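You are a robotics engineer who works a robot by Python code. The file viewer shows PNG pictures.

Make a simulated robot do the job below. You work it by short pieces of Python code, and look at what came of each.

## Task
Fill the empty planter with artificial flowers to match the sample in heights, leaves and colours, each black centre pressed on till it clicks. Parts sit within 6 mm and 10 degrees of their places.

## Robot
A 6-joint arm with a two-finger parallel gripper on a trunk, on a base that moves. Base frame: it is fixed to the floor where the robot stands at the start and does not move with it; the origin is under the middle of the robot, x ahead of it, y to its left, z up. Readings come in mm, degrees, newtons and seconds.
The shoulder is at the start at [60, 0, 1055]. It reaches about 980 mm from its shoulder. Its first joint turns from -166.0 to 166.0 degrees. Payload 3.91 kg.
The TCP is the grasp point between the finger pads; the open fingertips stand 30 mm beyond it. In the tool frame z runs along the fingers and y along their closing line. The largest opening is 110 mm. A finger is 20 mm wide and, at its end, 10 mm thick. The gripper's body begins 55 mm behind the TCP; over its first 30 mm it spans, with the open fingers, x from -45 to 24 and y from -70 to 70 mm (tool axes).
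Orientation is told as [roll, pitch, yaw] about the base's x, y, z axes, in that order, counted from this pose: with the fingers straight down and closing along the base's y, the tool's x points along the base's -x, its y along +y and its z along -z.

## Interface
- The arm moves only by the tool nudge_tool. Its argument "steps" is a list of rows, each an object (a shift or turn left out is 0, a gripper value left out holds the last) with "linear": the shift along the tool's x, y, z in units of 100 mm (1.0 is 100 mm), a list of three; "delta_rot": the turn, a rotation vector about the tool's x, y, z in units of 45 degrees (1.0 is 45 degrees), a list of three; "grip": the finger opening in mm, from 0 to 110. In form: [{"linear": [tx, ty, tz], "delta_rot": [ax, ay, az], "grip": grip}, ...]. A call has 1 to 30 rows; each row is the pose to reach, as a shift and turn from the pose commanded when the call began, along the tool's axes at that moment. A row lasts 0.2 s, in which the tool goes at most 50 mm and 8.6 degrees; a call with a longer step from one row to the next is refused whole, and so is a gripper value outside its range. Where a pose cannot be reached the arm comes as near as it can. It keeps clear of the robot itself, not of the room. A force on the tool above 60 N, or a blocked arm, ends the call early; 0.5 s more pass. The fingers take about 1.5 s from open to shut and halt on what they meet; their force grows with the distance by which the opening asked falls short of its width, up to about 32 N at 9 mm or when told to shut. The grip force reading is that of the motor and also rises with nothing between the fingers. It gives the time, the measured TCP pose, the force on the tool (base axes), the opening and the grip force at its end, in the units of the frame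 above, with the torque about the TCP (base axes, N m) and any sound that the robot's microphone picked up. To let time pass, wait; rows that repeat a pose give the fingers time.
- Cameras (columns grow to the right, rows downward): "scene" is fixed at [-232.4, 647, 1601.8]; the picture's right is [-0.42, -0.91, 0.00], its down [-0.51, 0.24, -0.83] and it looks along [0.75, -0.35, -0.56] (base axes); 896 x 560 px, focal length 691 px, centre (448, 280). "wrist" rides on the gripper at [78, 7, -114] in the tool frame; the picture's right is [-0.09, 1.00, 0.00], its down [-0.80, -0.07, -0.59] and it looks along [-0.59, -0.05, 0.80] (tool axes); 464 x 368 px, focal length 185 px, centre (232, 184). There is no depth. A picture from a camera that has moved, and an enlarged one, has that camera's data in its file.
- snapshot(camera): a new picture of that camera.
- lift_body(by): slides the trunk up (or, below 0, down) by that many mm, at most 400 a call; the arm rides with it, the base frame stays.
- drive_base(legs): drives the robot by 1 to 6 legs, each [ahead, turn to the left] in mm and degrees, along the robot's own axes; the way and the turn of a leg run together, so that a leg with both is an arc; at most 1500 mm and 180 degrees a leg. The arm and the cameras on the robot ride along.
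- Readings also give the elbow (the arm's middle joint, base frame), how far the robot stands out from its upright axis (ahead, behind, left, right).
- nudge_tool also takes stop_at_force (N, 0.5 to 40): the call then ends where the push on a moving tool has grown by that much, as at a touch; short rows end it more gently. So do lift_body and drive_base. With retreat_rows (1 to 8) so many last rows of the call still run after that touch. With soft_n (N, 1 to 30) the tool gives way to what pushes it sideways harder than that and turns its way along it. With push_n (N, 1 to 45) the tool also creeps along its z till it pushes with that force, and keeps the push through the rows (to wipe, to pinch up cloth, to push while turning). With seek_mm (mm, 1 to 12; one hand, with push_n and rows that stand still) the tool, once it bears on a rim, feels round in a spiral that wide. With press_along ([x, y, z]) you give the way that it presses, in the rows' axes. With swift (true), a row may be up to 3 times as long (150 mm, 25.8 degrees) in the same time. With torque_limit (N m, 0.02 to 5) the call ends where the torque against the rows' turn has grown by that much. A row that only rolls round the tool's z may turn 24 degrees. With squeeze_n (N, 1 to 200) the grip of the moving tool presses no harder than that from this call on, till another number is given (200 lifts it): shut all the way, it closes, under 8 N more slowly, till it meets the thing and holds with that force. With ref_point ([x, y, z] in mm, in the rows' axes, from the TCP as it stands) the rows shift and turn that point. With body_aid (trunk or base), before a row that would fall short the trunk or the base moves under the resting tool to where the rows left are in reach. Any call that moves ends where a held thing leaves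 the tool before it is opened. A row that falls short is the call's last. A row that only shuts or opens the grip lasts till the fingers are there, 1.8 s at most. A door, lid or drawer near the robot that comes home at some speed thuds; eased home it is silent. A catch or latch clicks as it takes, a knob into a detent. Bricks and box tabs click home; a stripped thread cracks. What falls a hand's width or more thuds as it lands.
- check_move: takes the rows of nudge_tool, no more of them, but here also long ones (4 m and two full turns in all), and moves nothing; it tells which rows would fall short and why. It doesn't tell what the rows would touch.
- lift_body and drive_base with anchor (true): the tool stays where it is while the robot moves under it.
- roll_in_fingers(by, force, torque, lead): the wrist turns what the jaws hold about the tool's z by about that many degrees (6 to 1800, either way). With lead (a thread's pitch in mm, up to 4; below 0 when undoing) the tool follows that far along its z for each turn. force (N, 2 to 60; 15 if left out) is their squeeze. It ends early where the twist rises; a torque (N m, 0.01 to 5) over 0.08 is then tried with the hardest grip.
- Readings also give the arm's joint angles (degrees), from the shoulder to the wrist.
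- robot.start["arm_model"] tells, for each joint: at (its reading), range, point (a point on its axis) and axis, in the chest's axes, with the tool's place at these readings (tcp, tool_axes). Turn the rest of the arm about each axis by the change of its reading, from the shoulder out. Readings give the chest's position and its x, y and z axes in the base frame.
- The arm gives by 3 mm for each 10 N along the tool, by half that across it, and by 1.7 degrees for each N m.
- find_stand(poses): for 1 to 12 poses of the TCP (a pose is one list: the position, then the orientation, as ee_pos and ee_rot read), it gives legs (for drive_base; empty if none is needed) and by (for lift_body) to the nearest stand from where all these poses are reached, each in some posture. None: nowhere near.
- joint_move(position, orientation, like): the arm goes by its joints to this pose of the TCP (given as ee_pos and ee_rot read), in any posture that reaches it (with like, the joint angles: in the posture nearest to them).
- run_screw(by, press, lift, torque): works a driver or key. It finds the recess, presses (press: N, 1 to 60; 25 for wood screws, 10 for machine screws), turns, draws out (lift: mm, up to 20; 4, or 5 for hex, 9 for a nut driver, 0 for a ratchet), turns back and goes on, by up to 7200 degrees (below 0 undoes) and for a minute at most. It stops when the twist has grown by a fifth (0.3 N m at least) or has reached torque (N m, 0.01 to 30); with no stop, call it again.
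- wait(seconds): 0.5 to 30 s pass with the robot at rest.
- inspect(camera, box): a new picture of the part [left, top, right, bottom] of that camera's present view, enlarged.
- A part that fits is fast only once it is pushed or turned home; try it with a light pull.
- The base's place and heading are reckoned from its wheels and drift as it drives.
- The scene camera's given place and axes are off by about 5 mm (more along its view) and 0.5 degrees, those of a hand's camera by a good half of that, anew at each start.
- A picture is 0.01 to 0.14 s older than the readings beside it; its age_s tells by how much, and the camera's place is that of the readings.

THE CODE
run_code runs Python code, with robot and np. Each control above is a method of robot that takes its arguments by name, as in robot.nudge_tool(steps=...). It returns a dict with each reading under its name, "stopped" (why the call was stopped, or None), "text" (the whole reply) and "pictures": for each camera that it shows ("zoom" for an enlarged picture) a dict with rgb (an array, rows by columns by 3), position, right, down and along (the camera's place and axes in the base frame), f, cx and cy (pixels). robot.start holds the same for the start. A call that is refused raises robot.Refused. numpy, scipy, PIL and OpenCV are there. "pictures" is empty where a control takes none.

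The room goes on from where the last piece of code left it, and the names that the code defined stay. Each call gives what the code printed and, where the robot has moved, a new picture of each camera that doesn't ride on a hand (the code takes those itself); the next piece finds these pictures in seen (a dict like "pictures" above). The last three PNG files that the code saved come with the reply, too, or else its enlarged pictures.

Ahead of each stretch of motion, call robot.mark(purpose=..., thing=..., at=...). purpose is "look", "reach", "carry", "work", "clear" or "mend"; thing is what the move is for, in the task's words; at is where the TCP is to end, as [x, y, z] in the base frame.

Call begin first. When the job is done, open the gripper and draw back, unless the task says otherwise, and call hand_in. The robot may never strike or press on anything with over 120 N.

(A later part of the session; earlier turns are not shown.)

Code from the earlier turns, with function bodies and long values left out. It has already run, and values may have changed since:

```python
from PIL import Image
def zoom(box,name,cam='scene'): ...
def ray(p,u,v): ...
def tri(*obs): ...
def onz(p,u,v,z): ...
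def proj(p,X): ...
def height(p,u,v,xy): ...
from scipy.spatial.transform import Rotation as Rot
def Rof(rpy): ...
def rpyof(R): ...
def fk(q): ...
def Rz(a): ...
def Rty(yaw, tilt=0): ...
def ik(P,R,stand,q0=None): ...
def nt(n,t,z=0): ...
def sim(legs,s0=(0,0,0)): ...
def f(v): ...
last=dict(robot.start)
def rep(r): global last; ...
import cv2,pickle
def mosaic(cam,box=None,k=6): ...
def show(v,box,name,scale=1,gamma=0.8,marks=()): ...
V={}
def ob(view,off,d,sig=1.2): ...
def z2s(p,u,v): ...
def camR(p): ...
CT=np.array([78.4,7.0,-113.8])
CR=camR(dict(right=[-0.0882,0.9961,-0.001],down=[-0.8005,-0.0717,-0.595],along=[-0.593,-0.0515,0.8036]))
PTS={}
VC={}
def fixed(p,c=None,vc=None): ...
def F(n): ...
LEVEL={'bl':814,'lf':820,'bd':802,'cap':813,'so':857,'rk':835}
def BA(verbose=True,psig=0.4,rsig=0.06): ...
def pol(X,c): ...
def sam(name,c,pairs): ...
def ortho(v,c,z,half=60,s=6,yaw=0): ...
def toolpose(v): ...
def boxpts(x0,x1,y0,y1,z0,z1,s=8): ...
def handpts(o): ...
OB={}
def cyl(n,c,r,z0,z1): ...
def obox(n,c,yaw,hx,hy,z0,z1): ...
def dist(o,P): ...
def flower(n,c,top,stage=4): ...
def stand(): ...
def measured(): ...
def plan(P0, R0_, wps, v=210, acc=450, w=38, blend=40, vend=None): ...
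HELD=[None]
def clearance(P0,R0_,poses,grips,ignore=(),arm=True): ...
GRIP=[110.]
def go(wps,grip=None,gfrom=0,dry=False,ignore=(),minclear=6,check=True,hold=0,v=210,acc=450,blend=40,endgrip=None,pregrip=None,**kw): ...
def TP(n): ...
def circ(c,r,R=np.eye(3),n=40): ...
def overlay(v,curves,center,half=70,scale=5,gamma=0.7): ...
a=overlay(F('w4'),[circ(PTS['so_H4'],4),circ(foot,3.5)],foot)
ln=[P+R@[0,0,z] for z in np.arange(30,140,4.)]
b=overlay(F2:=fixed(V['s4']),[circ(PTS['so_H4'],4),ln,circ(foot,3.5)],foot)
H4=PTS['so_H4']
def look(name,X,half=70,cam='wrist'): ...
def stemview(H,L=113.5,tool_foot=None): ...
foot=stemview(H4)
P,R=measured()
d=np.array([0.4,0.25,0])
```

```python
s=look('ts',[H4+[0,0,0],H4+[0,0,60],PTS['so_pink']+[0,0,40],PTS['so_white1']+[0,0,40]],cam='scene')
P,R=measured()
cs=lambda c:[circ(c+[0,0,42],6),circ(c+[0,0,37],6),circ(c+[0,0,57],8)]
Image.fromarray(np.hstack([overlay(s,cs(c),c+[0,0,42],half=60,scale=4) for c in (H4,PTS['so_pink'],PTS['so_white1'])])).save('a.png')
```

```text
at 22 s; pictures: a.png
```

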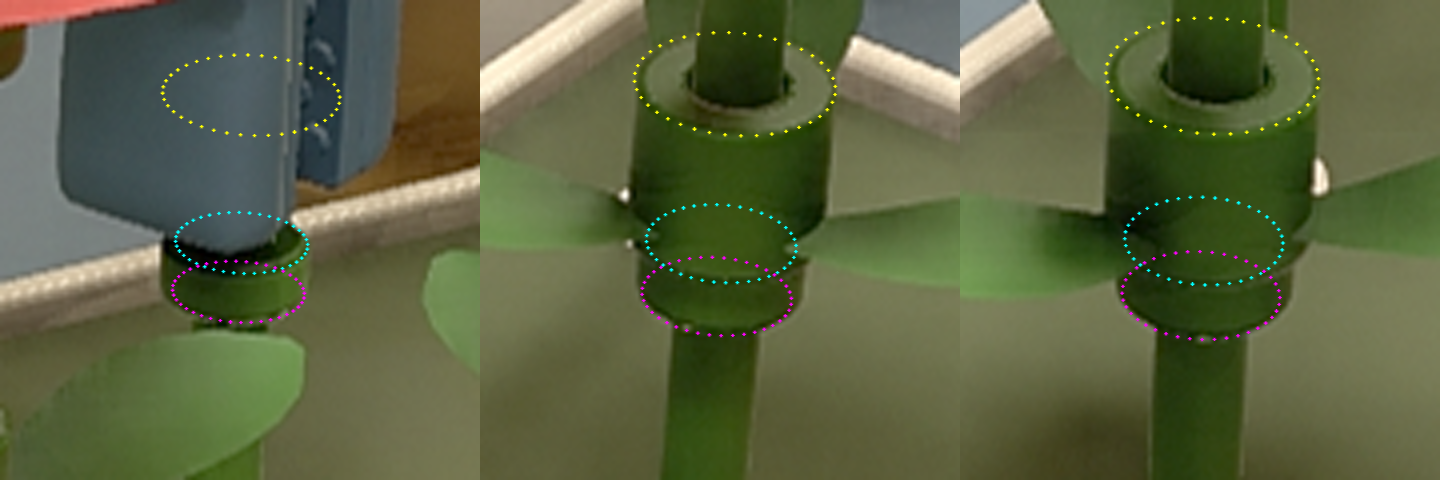

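```python
HELD[0]=None
P,R=measured()
HS={k:PTS['so_H%d'%k].copy() for k in range(1,6)};TOP={4:973.3,2:973.3,1:1018.3,5:1018.3,3:1063.3}
flower('f4',HS[4],TOP[4],1)
RK={5:PTS['rk_5'].copy(),4:np.r_[PTS['tip_4'][:2],836]};step=(PTS['rk_3']-PTS['rk_5'])/2;print(step,PTS['rk_4'],PTS['tip_4'])
for k in (3,2,1): RK[k]=RK[5]+(5-k)*step
for k,top in((4,942),(3,987),(2,987),(1,1032)): cyl('S%d'%k,RK[k],4,835,top)
robot.mark(purpose='clear',thing='short stem in the planter',at=[929,-58,1010])
r=go([],endgrip=22)
Rg=Rty(29,10);G=np.r_[RK[4][:2],903];Pg=G-Rg@[0,0,15]
robot.mark(purpose='reach',thing='second short stem in the rack',at=Pg.round().tolist())
r=go([(P+[0,0,95],None,30),(Pg+[0,0,100],Rg,35),(Pg,Rg)],ignore=('S4','f4'),v=190,acc=380,hold=1)
w=look('tw',[G+[0,0,39],G-[0,0,60]]);P,R=measured();print('stem in tool',R.T@(G-P))
Image.fromarray(overlay(w,[[G+[0,0,z] for z in range(-65,40,5)]],G,half=220,scale=2)).save('a.png')
```

```text
[43.6 24.1 -0. ] [ 966.6 -278.6  836.3] [ 966.8 -279.   941.7]
t 23.0 pos [931.6, -58.8, 938.7] rot [-0.1, 0.2, 28.7] F [-0.4, 0.0, 0.2] M [0.01, -0.03, -0.01] open 22.0 gf 0.1 | stopped: None
 cam-based [929.74 -57.34 940.97] err [-0.11  0.51  0.5 ] rot err [ 0.12 -0.03  0.14] reading-cam [ 1.86 -1.46 -2.27]
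  ['mean force: [-0.1, 0.24, 0.62]']
rows 17 clear [('S3', 13), ('planter', 50), ('s_white2:blossom', 50), ('rack', 51), ('s_white2:leaf', 61)] ik err 0.0 elbow 69..74 j6 -48..-20
t 27.0 pos [964.1, -281.0, 914.3] rot [0.2, -10.1, 29.1] F [0.2, -0.1, -0.4] M [0.0, -0.01, -0.03] open 22.0 gf 0.0 | stopped: None
 cam-based [ 965.12 -281.09  914.87] err [ 0.57 -0.81 -2.9 ] rot err [ 0.21 -0.05  0.24] reading-cam [-1.02  0.09 -0.57]
stem in tool [-0.4  0.9 12.1]
at 27 s; pictures: scene, a.png
```

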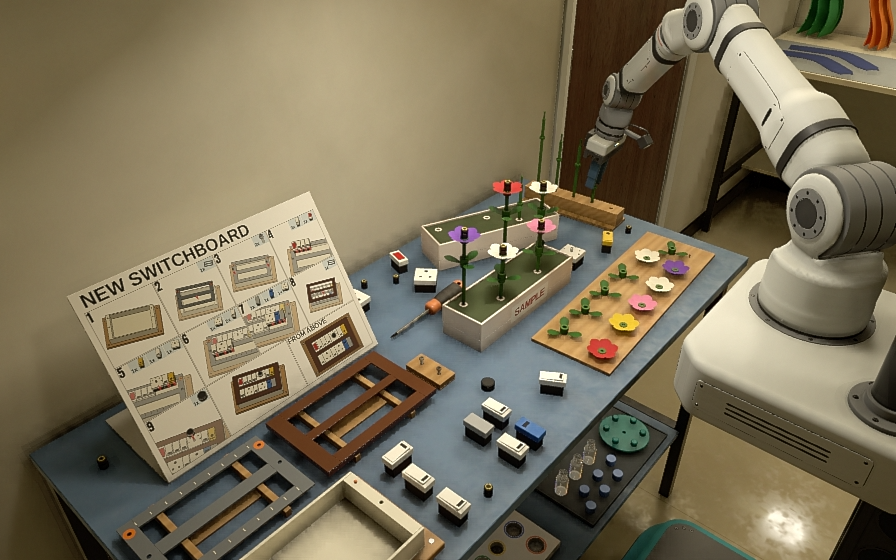

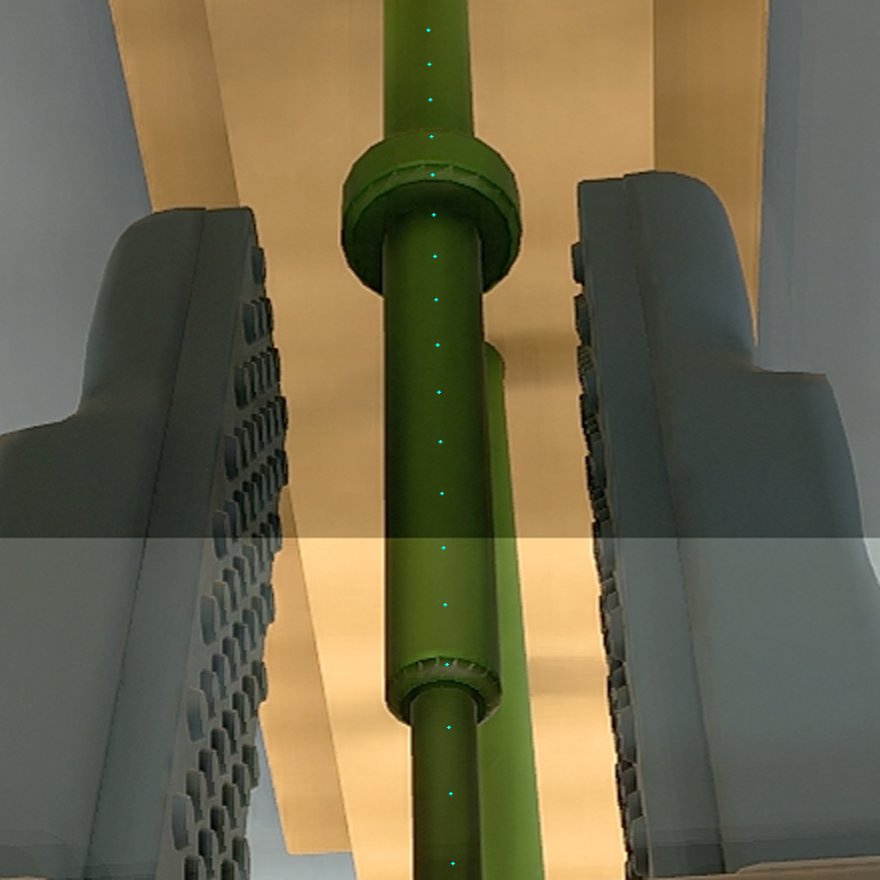

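```python
CMD=[measured()]
def go(wps,grip=None,gfrom=0,dry=False,ignore=(),minclear=6,check=True,hold=0,v=210,acc=450,blend=40,endgrip=None,pregrip=None,rel=False,alpha=0.35,**kw):
    M=measured();P0,Rm=M if rel else CMD[0]
    poses=plan(P0,Rm,wps,v=v,acc=acc,blend=blend) if wps else [];poses+=poses[-1:]*hold
    g0=GRIP[0] if pregrip is None else pregrip
    g=[g0 if (grip is None or i<gfrom) else grip for i in range(len(poses))]
    if check and poses:
        o=last['opening'] if pregrip is None else pregrip;og=[]
        for x in g:
            if HELD[0] is None: o+=np.clip(x-o,-11,11)
            og.append(o)
        c,e=clearance(P0,Rm,poses,og,ignore)
        if not dry and (c<minclear or e>1): raise Exception('not clear')
    if pregrip is not None: poses=[(P0,Rm)]+poses;g=[pregrip]+g
    if endgrip is not None: poses=poses+[poses[-1] if poses else (P0,Rm)];g=g+[endgrip]
    rows=[dict(linear=(Rm.T@(P-P0)/100).tolist(),delta_rot=(np.degrees(Rot.from_matrix(Rm.T@R).as_rotvec())/45).tolist(),grip=float(x)) for (P,R),x in zip(poses,g)]
    if dry: return
    r=rep(robot.nudge_tool(steps=rows,**kw));GRIP[0]=g[-1]
    P,R=measured();Pc,Rc=CMD[0]
    Pc,Rc=Pc+Rc@Rm.T@(poses[-1][0]-P0),Rc@Rm.T@poses[-1][1]
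    if r['stopped'] or any(k in kw for k in('soft_n','push_n','seek_mm')): CMD[0]=(P,R)
    else:
        a=alpha if (np.linalg.norm(r['force'])<1.8 and wps and not rel) else 0
        CMD[0]=(Pc+a*(P-Pc),Rot.from_rotvec(a*Rot.from_matrix(R@Rc.T).as_rotvec()).as_matrix()@Rc)
    with np.printoptions(precision=2): print(' cam-based',P,'err',P-poses[-1][0],'rot err',np.degrees(Rot.from_matrix(R@poses[-1][1].T).as_rotvec()),'M-cmd',P-CMD[0][0])
    extra=[l for l in r['text'].split('\n') if l.split(':')[0] not in ('clock','ee_pos','ee_rot','force','torque','opening','grip_force','joint angles','elbow','trunk travel left (down, up)','robot x, y, heading','stands out','chest position','chest axes',"joints allow a turn about the tool's z of")]
    if extra: print(' ',extra)
    return r
r=go([],endgrip=0)
P,R=measured()
FOOT_RACK=919-113.5
def grabbed(xy,length):
    P,R=measured();ax=R.T@[0,0,1.];ft=R.T@(np.r_[xy[:2],FOOT_RACK]-P)
    s=-ft[1]*0;g=R.T@(np.r_[xy[:2],P[2]-15]-P);ax[1]=0;ax/=np.linalg.norm(ax);g[1]=0
    ft=g-ax*(P[2]-15-FOOT_RACK);HELD[0]=np.array([ft+ax*z for z in np.linspace(0,length,30)]);return ft,ax
ft,ax=grabbed(RK[4],137);print(ft,ax);del OB['S4']
Rp=Rty(6,10);Pp=HS[2]+[0,0,14]-Rp@ft
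robot.mark(purpose='carry',thing='second short stem to the planter',at=(HS[2]-[0,0,32]-Rp@ft).round().tolist())
wp=[(P+[0,0,110],None,42),(np.array([900,-150,1030]),Rty(18,10),80),(np.array([890,-20,1030]),Rty(8,10),50),(Pp+[0,0,45],Rp,25),(Pp,Rp)]
go(wp,ignore=('rack','table'),v=190,acc=380,dry=True)
go([(P+[0,0,175],None,90),(Pp+[0,0,110],Rp,70),(Pp,Rp)],ignore=('rack','table'),v=190,acc=380,dry=True)
```

```text
t 28.0 pos [964.3, -280.9, 914.2] rot [0.2, -10.1, 29.1] F [-1.2, -1.1, 1.2] M [0.01, -0.01, 0.03] open 6.2 gf 32.0 | stopped: None
 cam-based [ 965.29 -281.08  914.75] err [ 0.17  0.01 -0.12] rot err [ 0.01  0.02 -0.  ] M-cmd [ 0.17  0.01 -0.12]
  ['mean force: [-0.05, -0.14, 0.36]']
[ 16.9   0.  108. ] [-0.2  0.  -1. ]
rows 18 clear [('planter', 10), ('S3', 14), ('s_red:blossom', 28), ('f4:stem', 28), ('f4:tip', 31)] ik err 0.0 elbow 69..91 j6 -48..16
rows 19 clear [('planter', 10), ('S3', 14), ('f4:tip', 17), ('s_red:blossom', 28), ('f4:stem', 33)] ik err 0.0 elbow 69..78 j6 -48..16
at 28 s; pictures: scene
```

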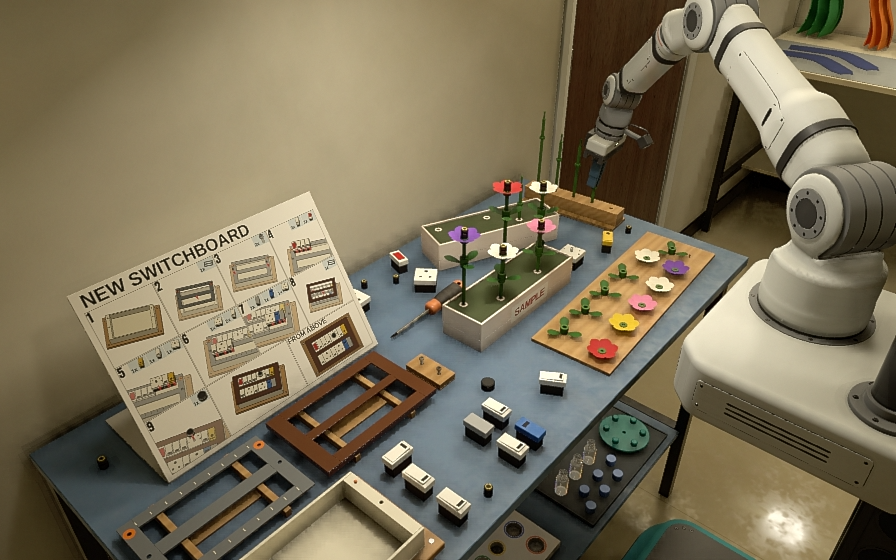

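```python
Pp=HS[2]+[0,0,5]-Rp@ft
wp=[(P+[0,0,110],None,42),(np.array([900,-150,1030]),Rty(18,10),80),(np.array([890,-20,1030]),Rty(8,10),50),(Pp+[0,0,50],Rp,25),(Pp,Rp)]
r=go(wp,ignore=('rack','table','planter'),v=190,acc=380,hold=1)
foot=stemview(HS[2],tool_foot=ft)
```

```text
rows 19 clear [('S3', 14), ('s_red:blossom', 25), ('f4:stem', 28), ('f4:tip', 31), ('s_red:cap', 45)] ik err 0.0 elbow 69..91 j6 -48..16
t 32.2 pos [922.4, 61.2, 972.9] rot [-0.1, -9.9, 5.7] F [-0.3, 0.1, 0.2] M [0.0, -0.01, 0.02] open 6.2 gf 32.2 | stopped: None
 cam-based [921.43  61.53 972.59] err [-0.64  0.06 -0.43] rot err [-0.19  0.26 -0.31] M-cmd [-0.41  0.04 -0.28]
foot [923.   61.4 863.3] foot-hole [-1.1 -0.3  4.6]
at 32 s; pictures: scene, a.png
```

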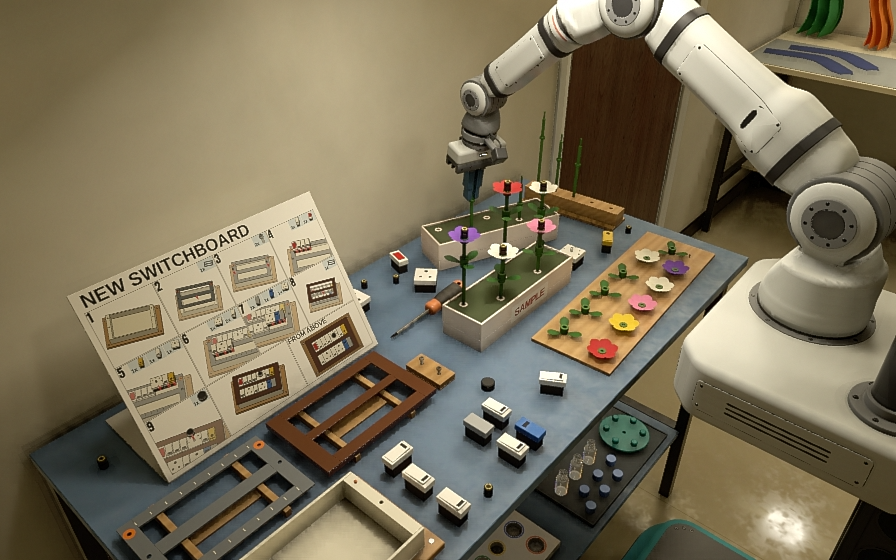

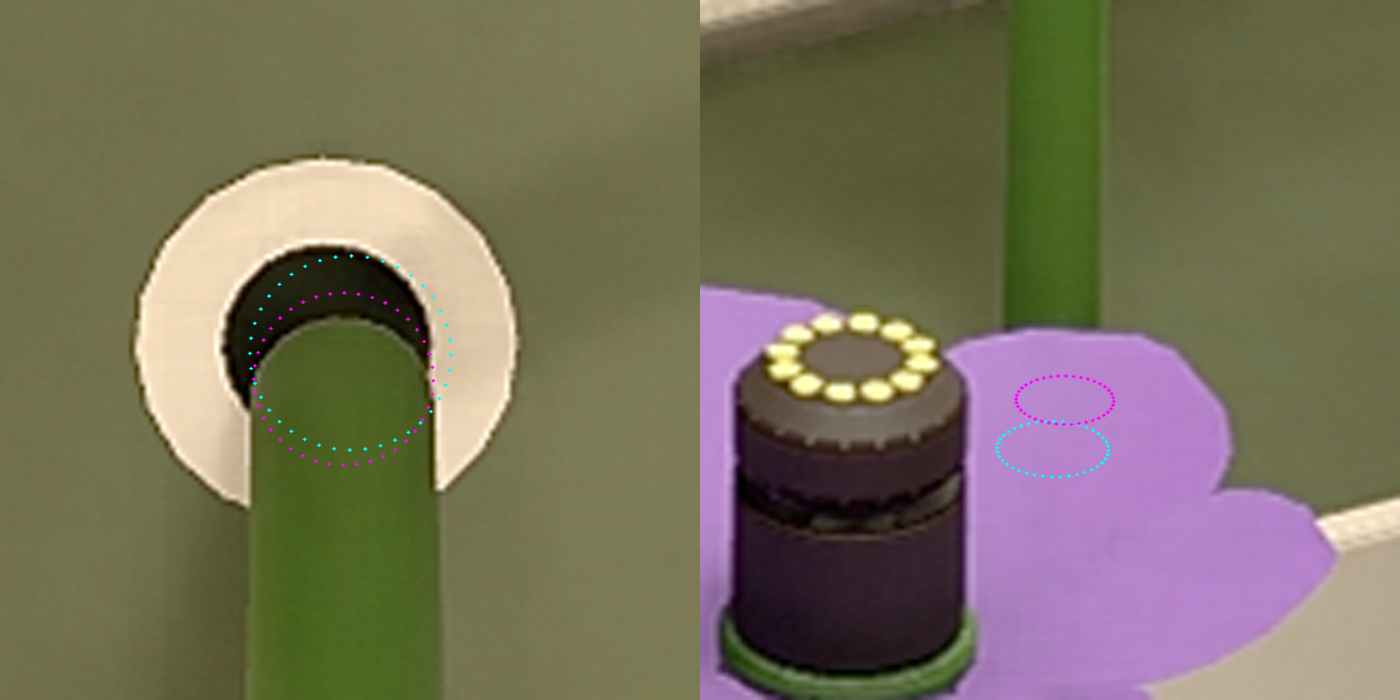

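```python
def ov2px(v,center,u,vv,half=70,scale=5):
    c=proj(v,center);return max(int(c[0]-half),0)+u/scale,max(int(c[1]-half),0)+vv/scale
w=F('tw');H=HS[2]
a=onz(w,*ov2px(w,H,327,340),H[2]);b=onz(w,*ov2px(w,H,343,399),foot[2]);d=(a-b)*[1,1,0];print(np.round(d,2))
P,R=measured()
r=go([(P+d+[0,0,-2],None,1),(P+d+[0,0,-38.5],None)],check=False,v=25,stop_at_force=6,rel=True)
print('foot',measured()[0]+measured()[1]@ft-H)
```

```text
[-0.2 -0.6 -0. ]
t 34.4 pos [923.1, 61.2, 936.1] rot [-0.1, -9.9, 5.7] F [-0.8, -0.5, 5.3] M [-0.06, 0.07, 0.01] open 6.2 gf 31.8 | stopped: None
 cam-based [922.4   62.03 936.86] err [1.18 1.11 2.77] rot err [-0.04 -0.16  0.16] M-cmd [0.65 1.07 2.49]
foot [  0.1   0.1 -31.2]
at 34 s; pictures: scene
```

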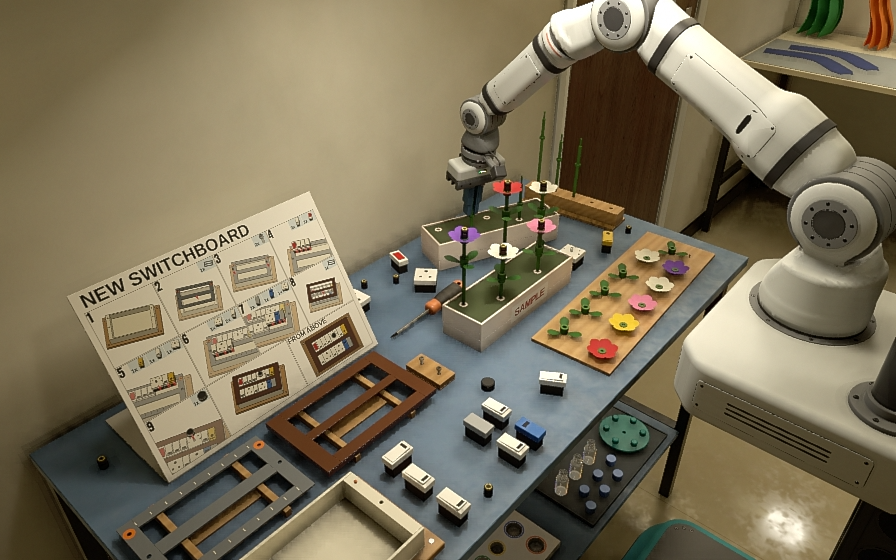

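```python
HELD[0]=None
flower('f2',HS[2],TOP[2],1)
obox('board',(PTS['bd_fl']+PTS['bd_nr'])/2,27.6,80,251,790,LEVEL['bd'])
LF={k:PTS['lf_%d'%k].copy() for k in range(1,6)};BL={k:PTS['bl_'+k].copy() for k in('red','yellow','pink','white','purple','white2')}
for k,c in LF.items(): cyl('L%d'%k,c,37,803,c[2])
for k,c in BL.items(): cyl('B'+k,c,29,803,c[2]+8)
Image.fromarray(np.hstack([ortho(F('w1'),LF[k],LF[k][2]-2,45,3.5) for k in range(1,6)])).save('b.png')
robot.mark(purpose='clear',thing='second short stem in the planter',at=[922,62,1030])
r=go([],endgrip=23)
P,R=CMD[0]
Rg=Rty(27);Pg=LF[4]+[0,0,30-6]
robot.mark(purpose='reach',thing='leaves for the short white flower',at=Pg.round().tolist())
r=go([(P+[0,0,150],None,70),(np.array([760,-150,1070]),Rg,90),(Pg+[0,0,110],Rg,60),(Pg+[0,0,16],Rg)],ignore=('f2',),hold=1)
V['w5']=mosaic('wrist',[160,30,310,200])
show(V['w5'],[960,180,1900,1200],'a.png',marks=[proj(F('w5'),LF[4])])
```

```text
t 35.6 pos [923.3, 61.3, 935.7] rot [-0.1, -9.8, 5.7] F [-0.1, -1.0, -0.7] M [0.06, -0.01, 0.03] open 23.1 gf 0.0 | stopped: None
 cam-based [922.56  62.11 936.51] err [0.81 1.16 2.15] rot err [-0.17  0.04 -0.04] M-cmd [0.81 1.16 2.15]
  ['mean force: [-0.27, -0.06, 0.28]']
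rows 19 clear [('L4', 10), ('s_red:blossom', 19), ('s_red:leaf', 22), ('L3', 24), ('board', 25)] ik err 0.0 elbow 76..121 j6 -30..16
t 39.9 pos [710.3, -187.1, 858.5] rot [0.0, -0.2, 27.1] F [0.1, 0.6, -0.3] M [0.02, 0.0, 0.0] open 23.1 gf 0.0 | stopped: None
 cam-based [ 710.83 -185.88  857.18] err [ 0.54  0.36 -1.16] rot err [-0.04 -0.08  0.11] M-cmd [ 0.35  0.24 -0.75]
at 40 s; pictures: scene, b.png, a.png
```

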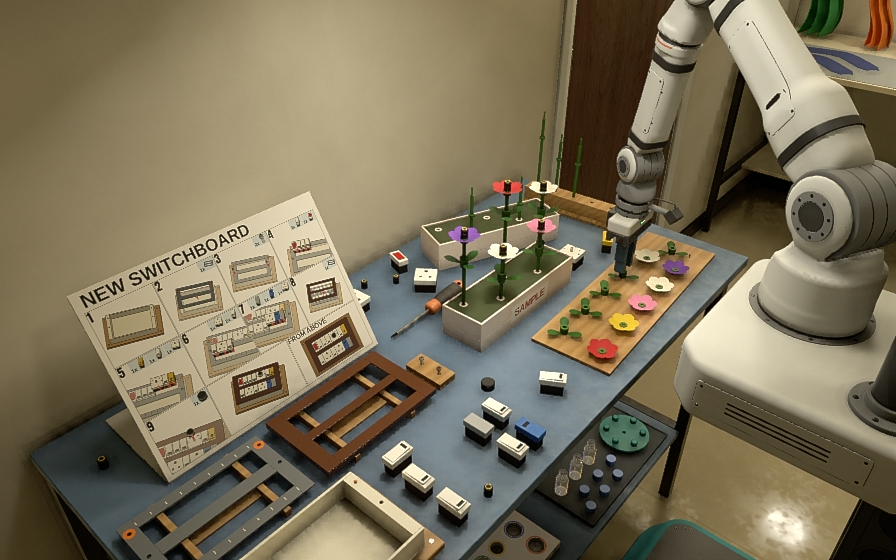

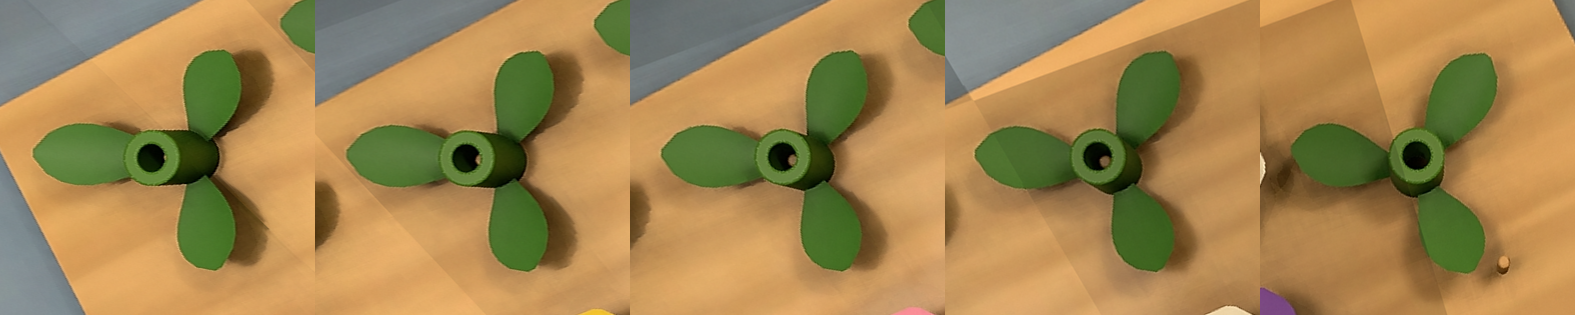

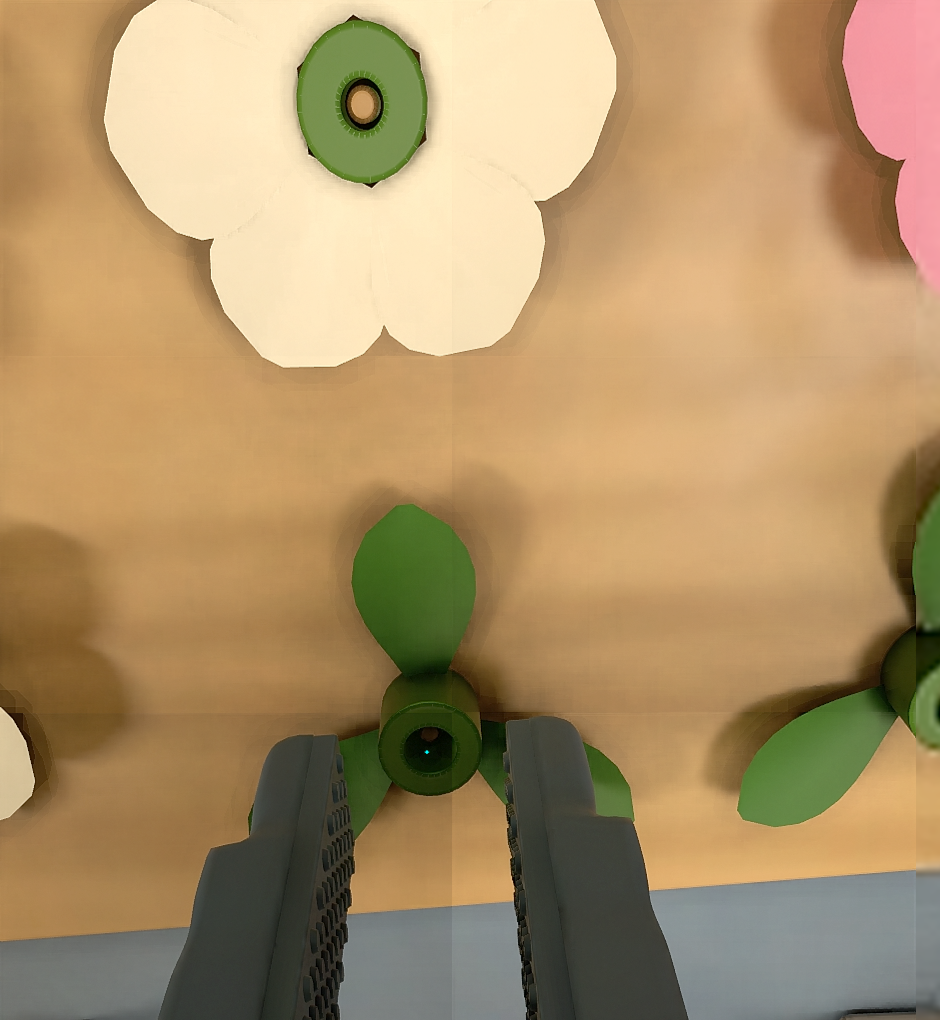

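```python
ob('w5',(960,180),dict(lf_4=(430,748.5),bl_white=(362,101.5)))
BA(False,psig=0.5,rsig=0.08)
P,R=toolpose(V['w5']);w=fixed(V['w5'])
hub=onz(w,960+430,180+748.5,LEVEL['lf']);print(hub,R.T@(hub-P),PTS['lf_4'])
d=hub+[0,0,24]-P;print(d)
r=go([(P+d,None)],check=False,v=25,stop_at_force=3,rel=True)
w=look('tw',[hub],half=200);Image.fromarray(overlay(w,[circ(hub,8)],hub,half=200,scale=2)).save('a.png')
```

```text
w [ 0.24 -1.76 -1.4  -0.02  0.09 -0.11] sd [0.38 0.37 0.66 0.11 0.11 0.1 ]
s [11.23 -0.69 -0.95  0.13 -0.66 -0.43]
{'bl': (813.5, 1.0), 'lf': (818.4, 1.0), 'bd': (803.7, 1.0), 'cap': (813.0, 1.1), 'so': (858.7, 0.9), 'rk': (836.3, 1.0)}
w1 [ 0.07 -0.21  0.41 -0.01 -0.02 -0.01]
w2 [-0.25 -0.26 -0.16 -0.03  0.02  0.05]
w3 [-0.4   0.43 -0.14  0.04  0.04  0.  ]
w4 [ 0.34 -0.02 -0.09 -0.01 -0.03 -0.01]
w5 [ 0.22  0.1   0.02  0.01 -0.02 -0.01]
rms 0.38 [('s1', 'bd_fr', [-2.6, 0.1])] [-0.6  0.5 -0.7 -2.2  0.4 -0.4  1.1  1.4]
[ 709.5 -186.1  818.4] [ 1.3  0.5 38.7] [ 709.8 -186.   818.4]
[ -1.4  -0.2 -14.7]
t 41.4 pos [709.3, -186.7, 846.7] rot [0.0, -0.2, 27.1] F [0.0, 0.3, 2.3] M [0.0, -0.03, 0.0] open 23.1 gf 0.1 | stopped: stopped in row 4: the force on the tool changed by as much as was asked; the commanded pose now lies on the row's line, as far along as the tool got
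 cam-based [ 710.45 -184.9   846.39] err [0.97 1.16 3.95] rot err [-0.01 -0.01 -0.  ] M-cmd [0. 0. 0.]
  ["stopped in row 4: the force on the tool changed by as much as was asked; the commanded pose now lies on the row's line, as far along as the tool got"]
at 41 s; pictures: scene, a.png
```

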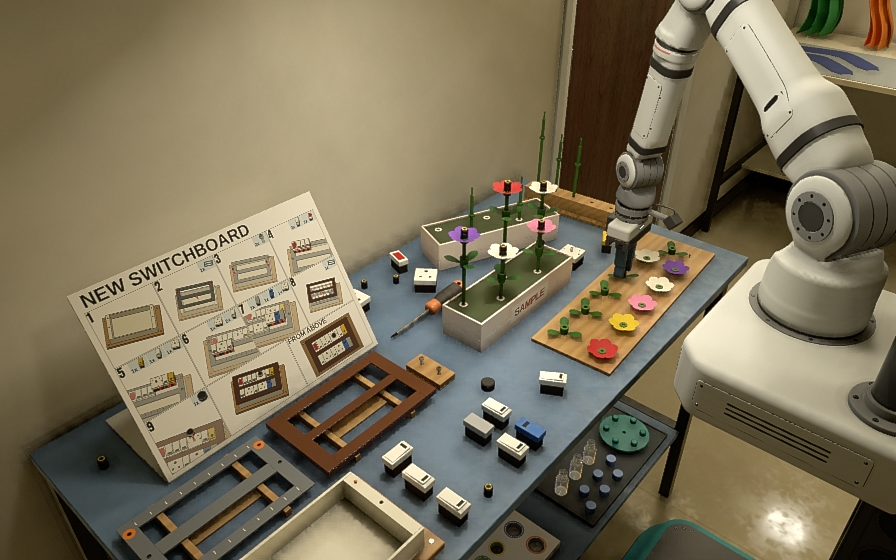

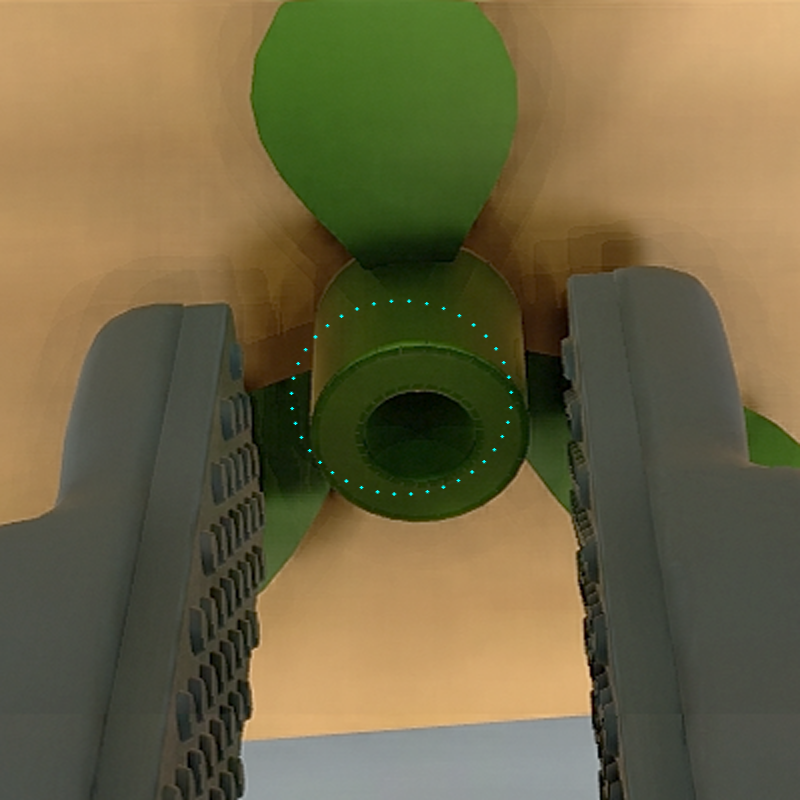

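```python
s=look('ts',[hub],half=200,cam='scene');P,R=measured()
tips=[[P+R@[x,y,30] for x in np.linspace(-10,10,9)] for y in (11.5,21.5,-11.5)]
Image.fromarray(overlay(s,[circ(hub,8)]+tips,hub,half=130,scale=4)).save('a.png')
w=look('tw',[hub+[0,0,0],hub+R@[45,0,0],hub+R@[0,45,0],hub+R@[0,-45,0]],half=100);Image.fromarray(overlay(w,[circ(hub,8)],hub,half=400,scale=1.3)).save('b.png')
```

```text
at 41 s; pictures: a.png, b.png
```

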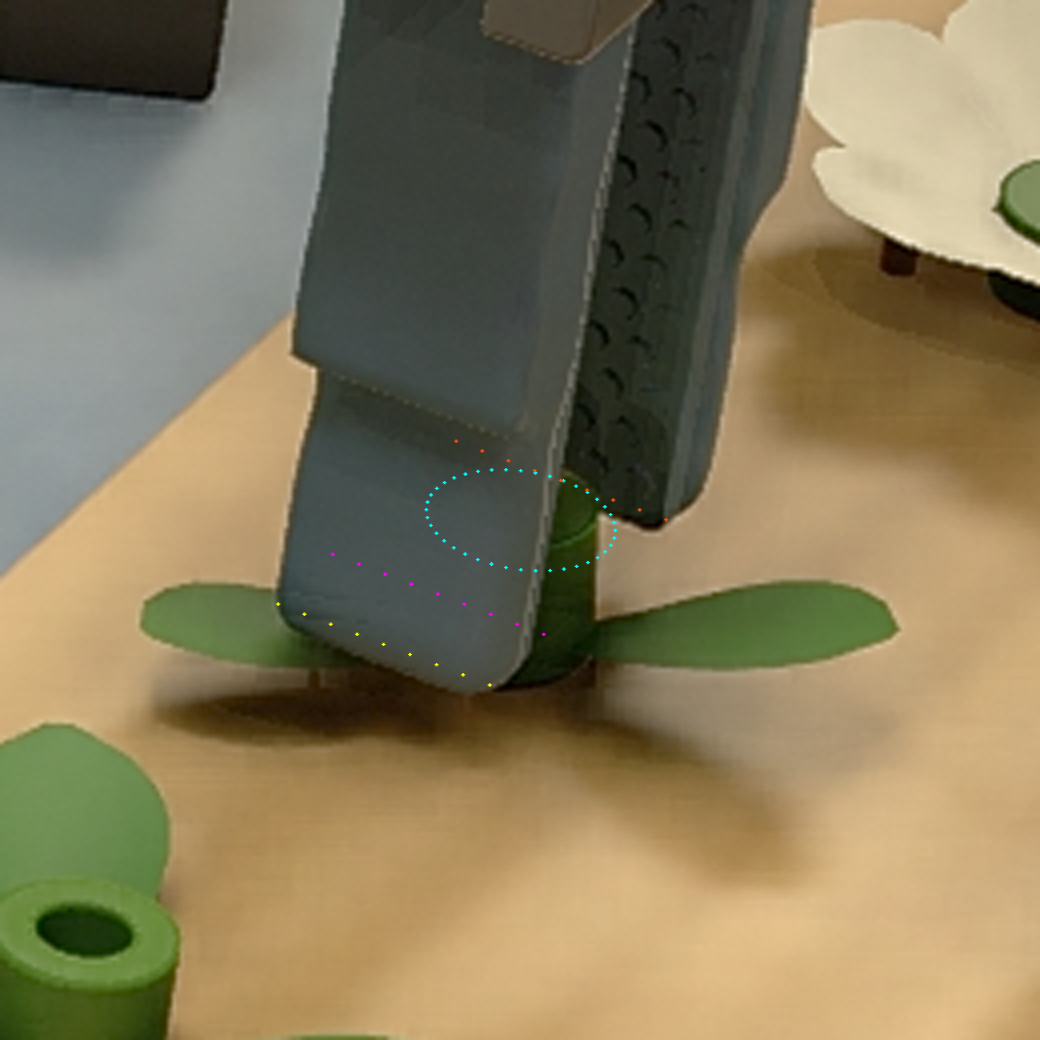

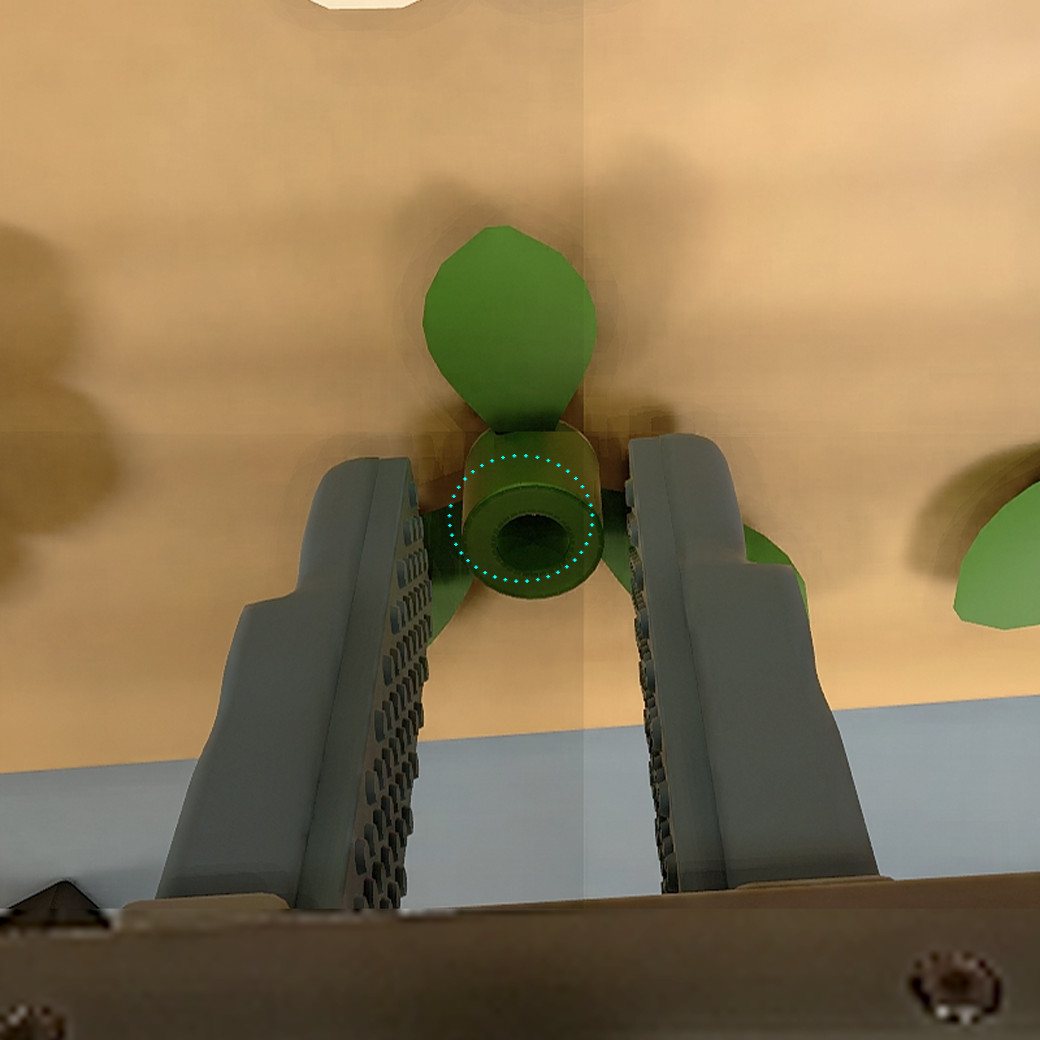

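```python
def toolcam(v):
    return fixed(dict(v,position=CT,right=CR[:,0],down=CR[:,1],along=CR[:,2],cam='wrist'))
tc=toolcam(V['tw']);w=F('tw')
u=ov2px(w,hub,533,541,400,1.3);print('hub top in tool',onz(tc,*u,28))
ht=onz(tc,*u,28)
P,R=measured()
robot.mark(purpose='reach',thing='leaves for the short white flower',at=(hub+[0,0,24]+R@[6.5,0,0]).round().tolist())
d=R@np.array([6.5,ht[1],0])
r=go([(P+[0,0,3]+0.3*d,None,1.5),(P+[0,0,3]+d,None)],check=False,v=25,rel=True,grip=19.5,gfrom=1,hold=1)
w=look('tw',[hub],half=200);Image.fromarray(overlay(w,[circ(hub,8)],hub,half=200,scale=2)).save('a.png')
```

```text
hub top in tool [-1.4  0.6 28. ]
t 42.1 pos [704.9, -190.0, 849.2] rot [0.0, -0.2, 27.1] F [0.9, 0.0, -0.4] M [-0.02, -0.02, -0.01] open 18.9 gf 0.2 | stopped: None
 cam-based [ 703.76 -188.94  849.67] err [-0.65 -1.58  0.29] rot err [ 0.03 -0.05 -0.  ] M-cmd [-0.65 -1.58  0.29]
at 42 s; pictures: scene, a.png
```

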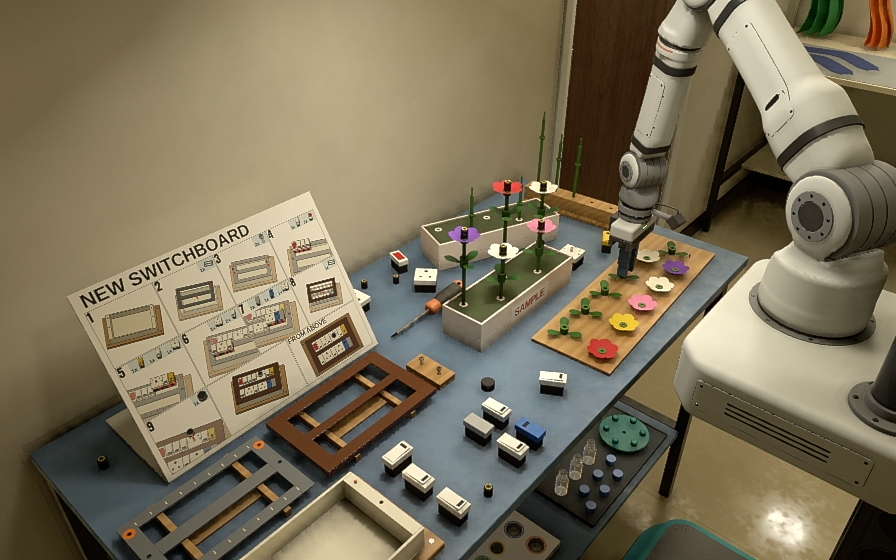

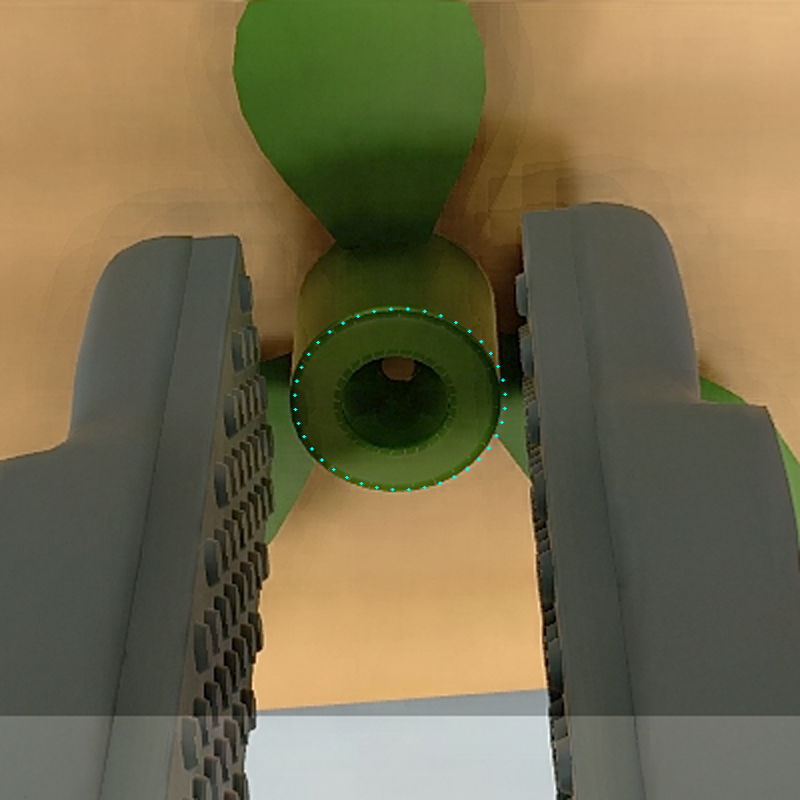

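```python
P,R=measured();print(R.T@(hub-P))
r=go([(P+[0,0,-8],None)],check=False,v=12,acc=100,stop_at_force=2,rel=True)
w=look('tw',[hub],half=200);s=look('ts',[hub],half=200,cam='scene')
Image.fromarray(np.hstack([overlay(w,[circ(hub,8)],hub,half=200,scale=2),overlay(s,[circ(hub,8)],hub,half=100,scale=4)])).save('a.png')
```

```text
[-6.3 -0.  31.2]
t 43.6 pos [705.1, -188.2, 845.1] rot [0.0, -0.3, 27.1] F [0.0, 0.3, 1.8] M [0.0, -0.02, 0.02] open 18.9 gf 0.4 | stopped: stopped in row 5: the force on the tool changed by as much as was asked; the commanded pose now lies on the row's line, as far along as the tool got
 cam-based [ 702.44 -188.54  844.09] err [-1.32  0.4   2.42] rot err [ 0.01 -0.09 -0.02] M-cmd [0. 0. 0.]
  ["stopped in row 5: the force on the tool changed by as much as was asked; the commanded pose now lies on the row's line, as far along as the tool got"]
at 44 s; pictures: scene, a.png
```

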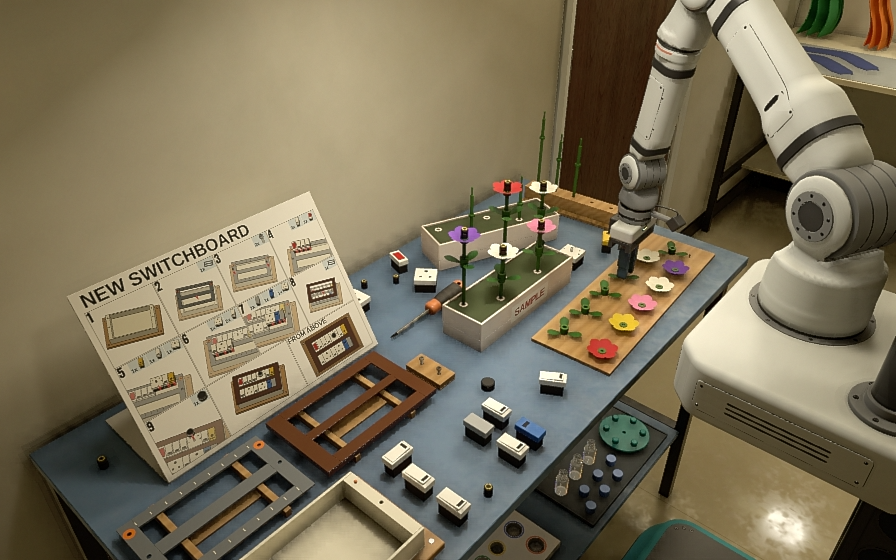

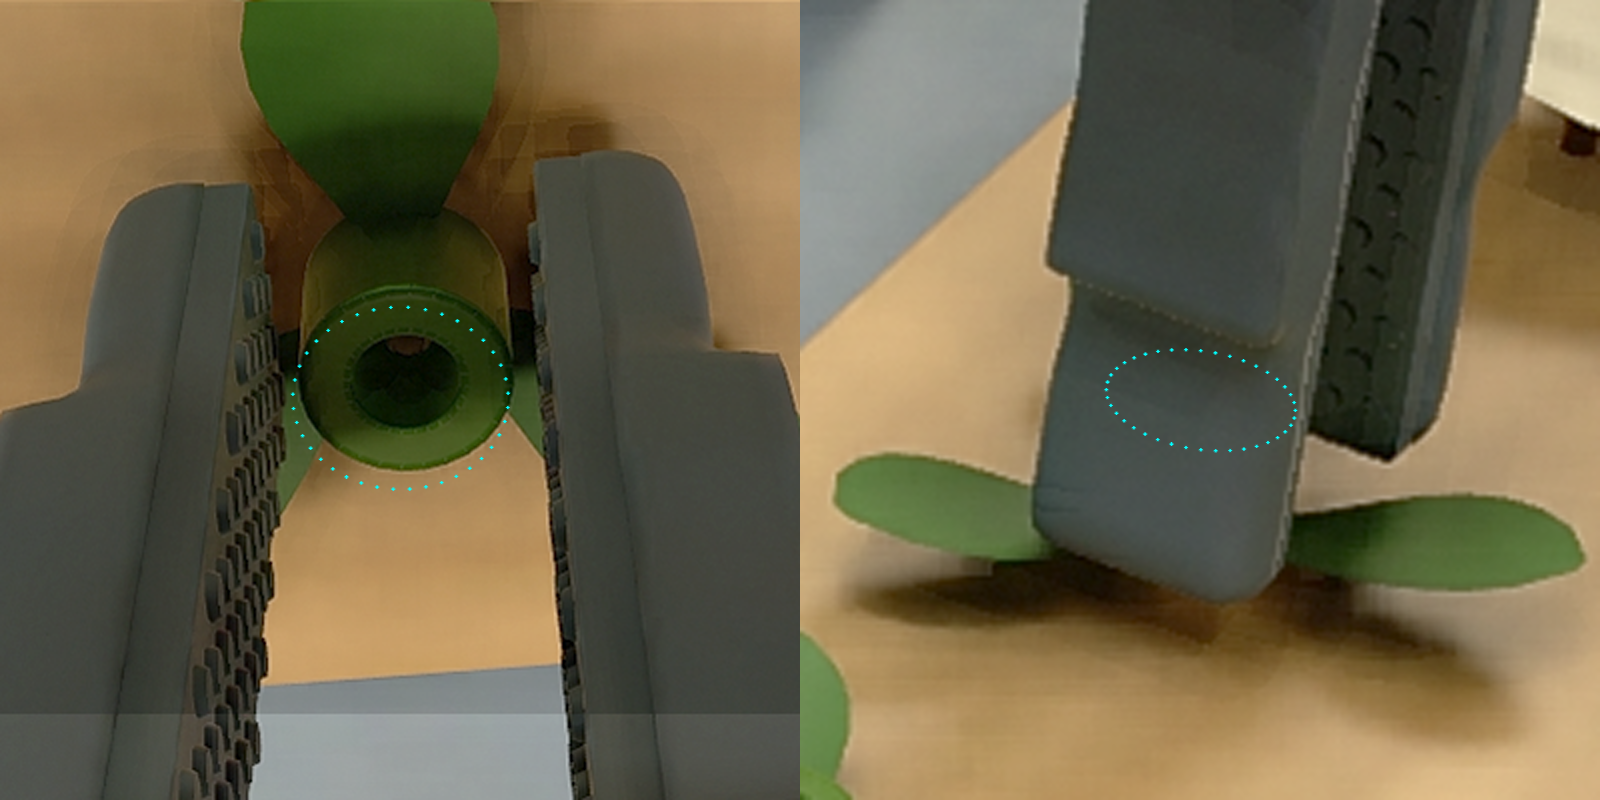

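```python
def measured():
    b=robot.snapshot(camera='wrist')['pictures']['wrist'];P,R=toolpose(b)
    R2=Rof(last['ee_rot']);R=Rot.from_rotvec(0.3*Rot.from_matrix(R2@R.T).as_rotvec()).as_matrix()@R
    return 0.55*P+0.45*(np.array(last['ee_pos'])+[0,0,0.5]),R
CMD[0]=(np.array([703.8,-188.8,844.2]),measured()[1])
r=go([],endgrip=0,squeeze_n=20)
w=look('tw',[hub],half=200);tc=toolcam(V['tw'])
hubt=np.array([-6.3,0,26.2])
Image.fromarray(overlay(tc,[circ(hubt,8),circ(hubt,4.25),circ(hubt+[0,0,15],8)],hubt,half=130,scale=3)).save('a.png')
s=look('ts',[HS[2]+[0,0,105],HS[4]+[0,0,105],HS[2]+[0,0,42]],cam='scene')
Image.fromarray(np.hstack([overlay(s,[[HS[k]+[0,0,z] for z in range(0,106,5)],circ(HS[k]+[0,0,105],2,n=12)],HS[k]+[0,0,85],half=80,scale=4) for k in (2,4)])).save('b.png')
```

```text
t 44.4 pos [702.9, -189.9, 846.9] rot [0.0, -0.2, 27.1] F [0.5, -0.6, 0.5] M [0.03, 0.01, -0.01] open 14.7 gf 18.7 | stopped: None
 cam-based [ 703.52 -189.46  846.58] err [-0.28 -0.66  2.38] rot err [-0.02  0.18 -0.03] M-cmd [-0.28 -0.66  2.38]
  ['mean force: [-0.13, 0.04, 1.03]']
at 44 s; pictures: scene, a.png, b.png
```

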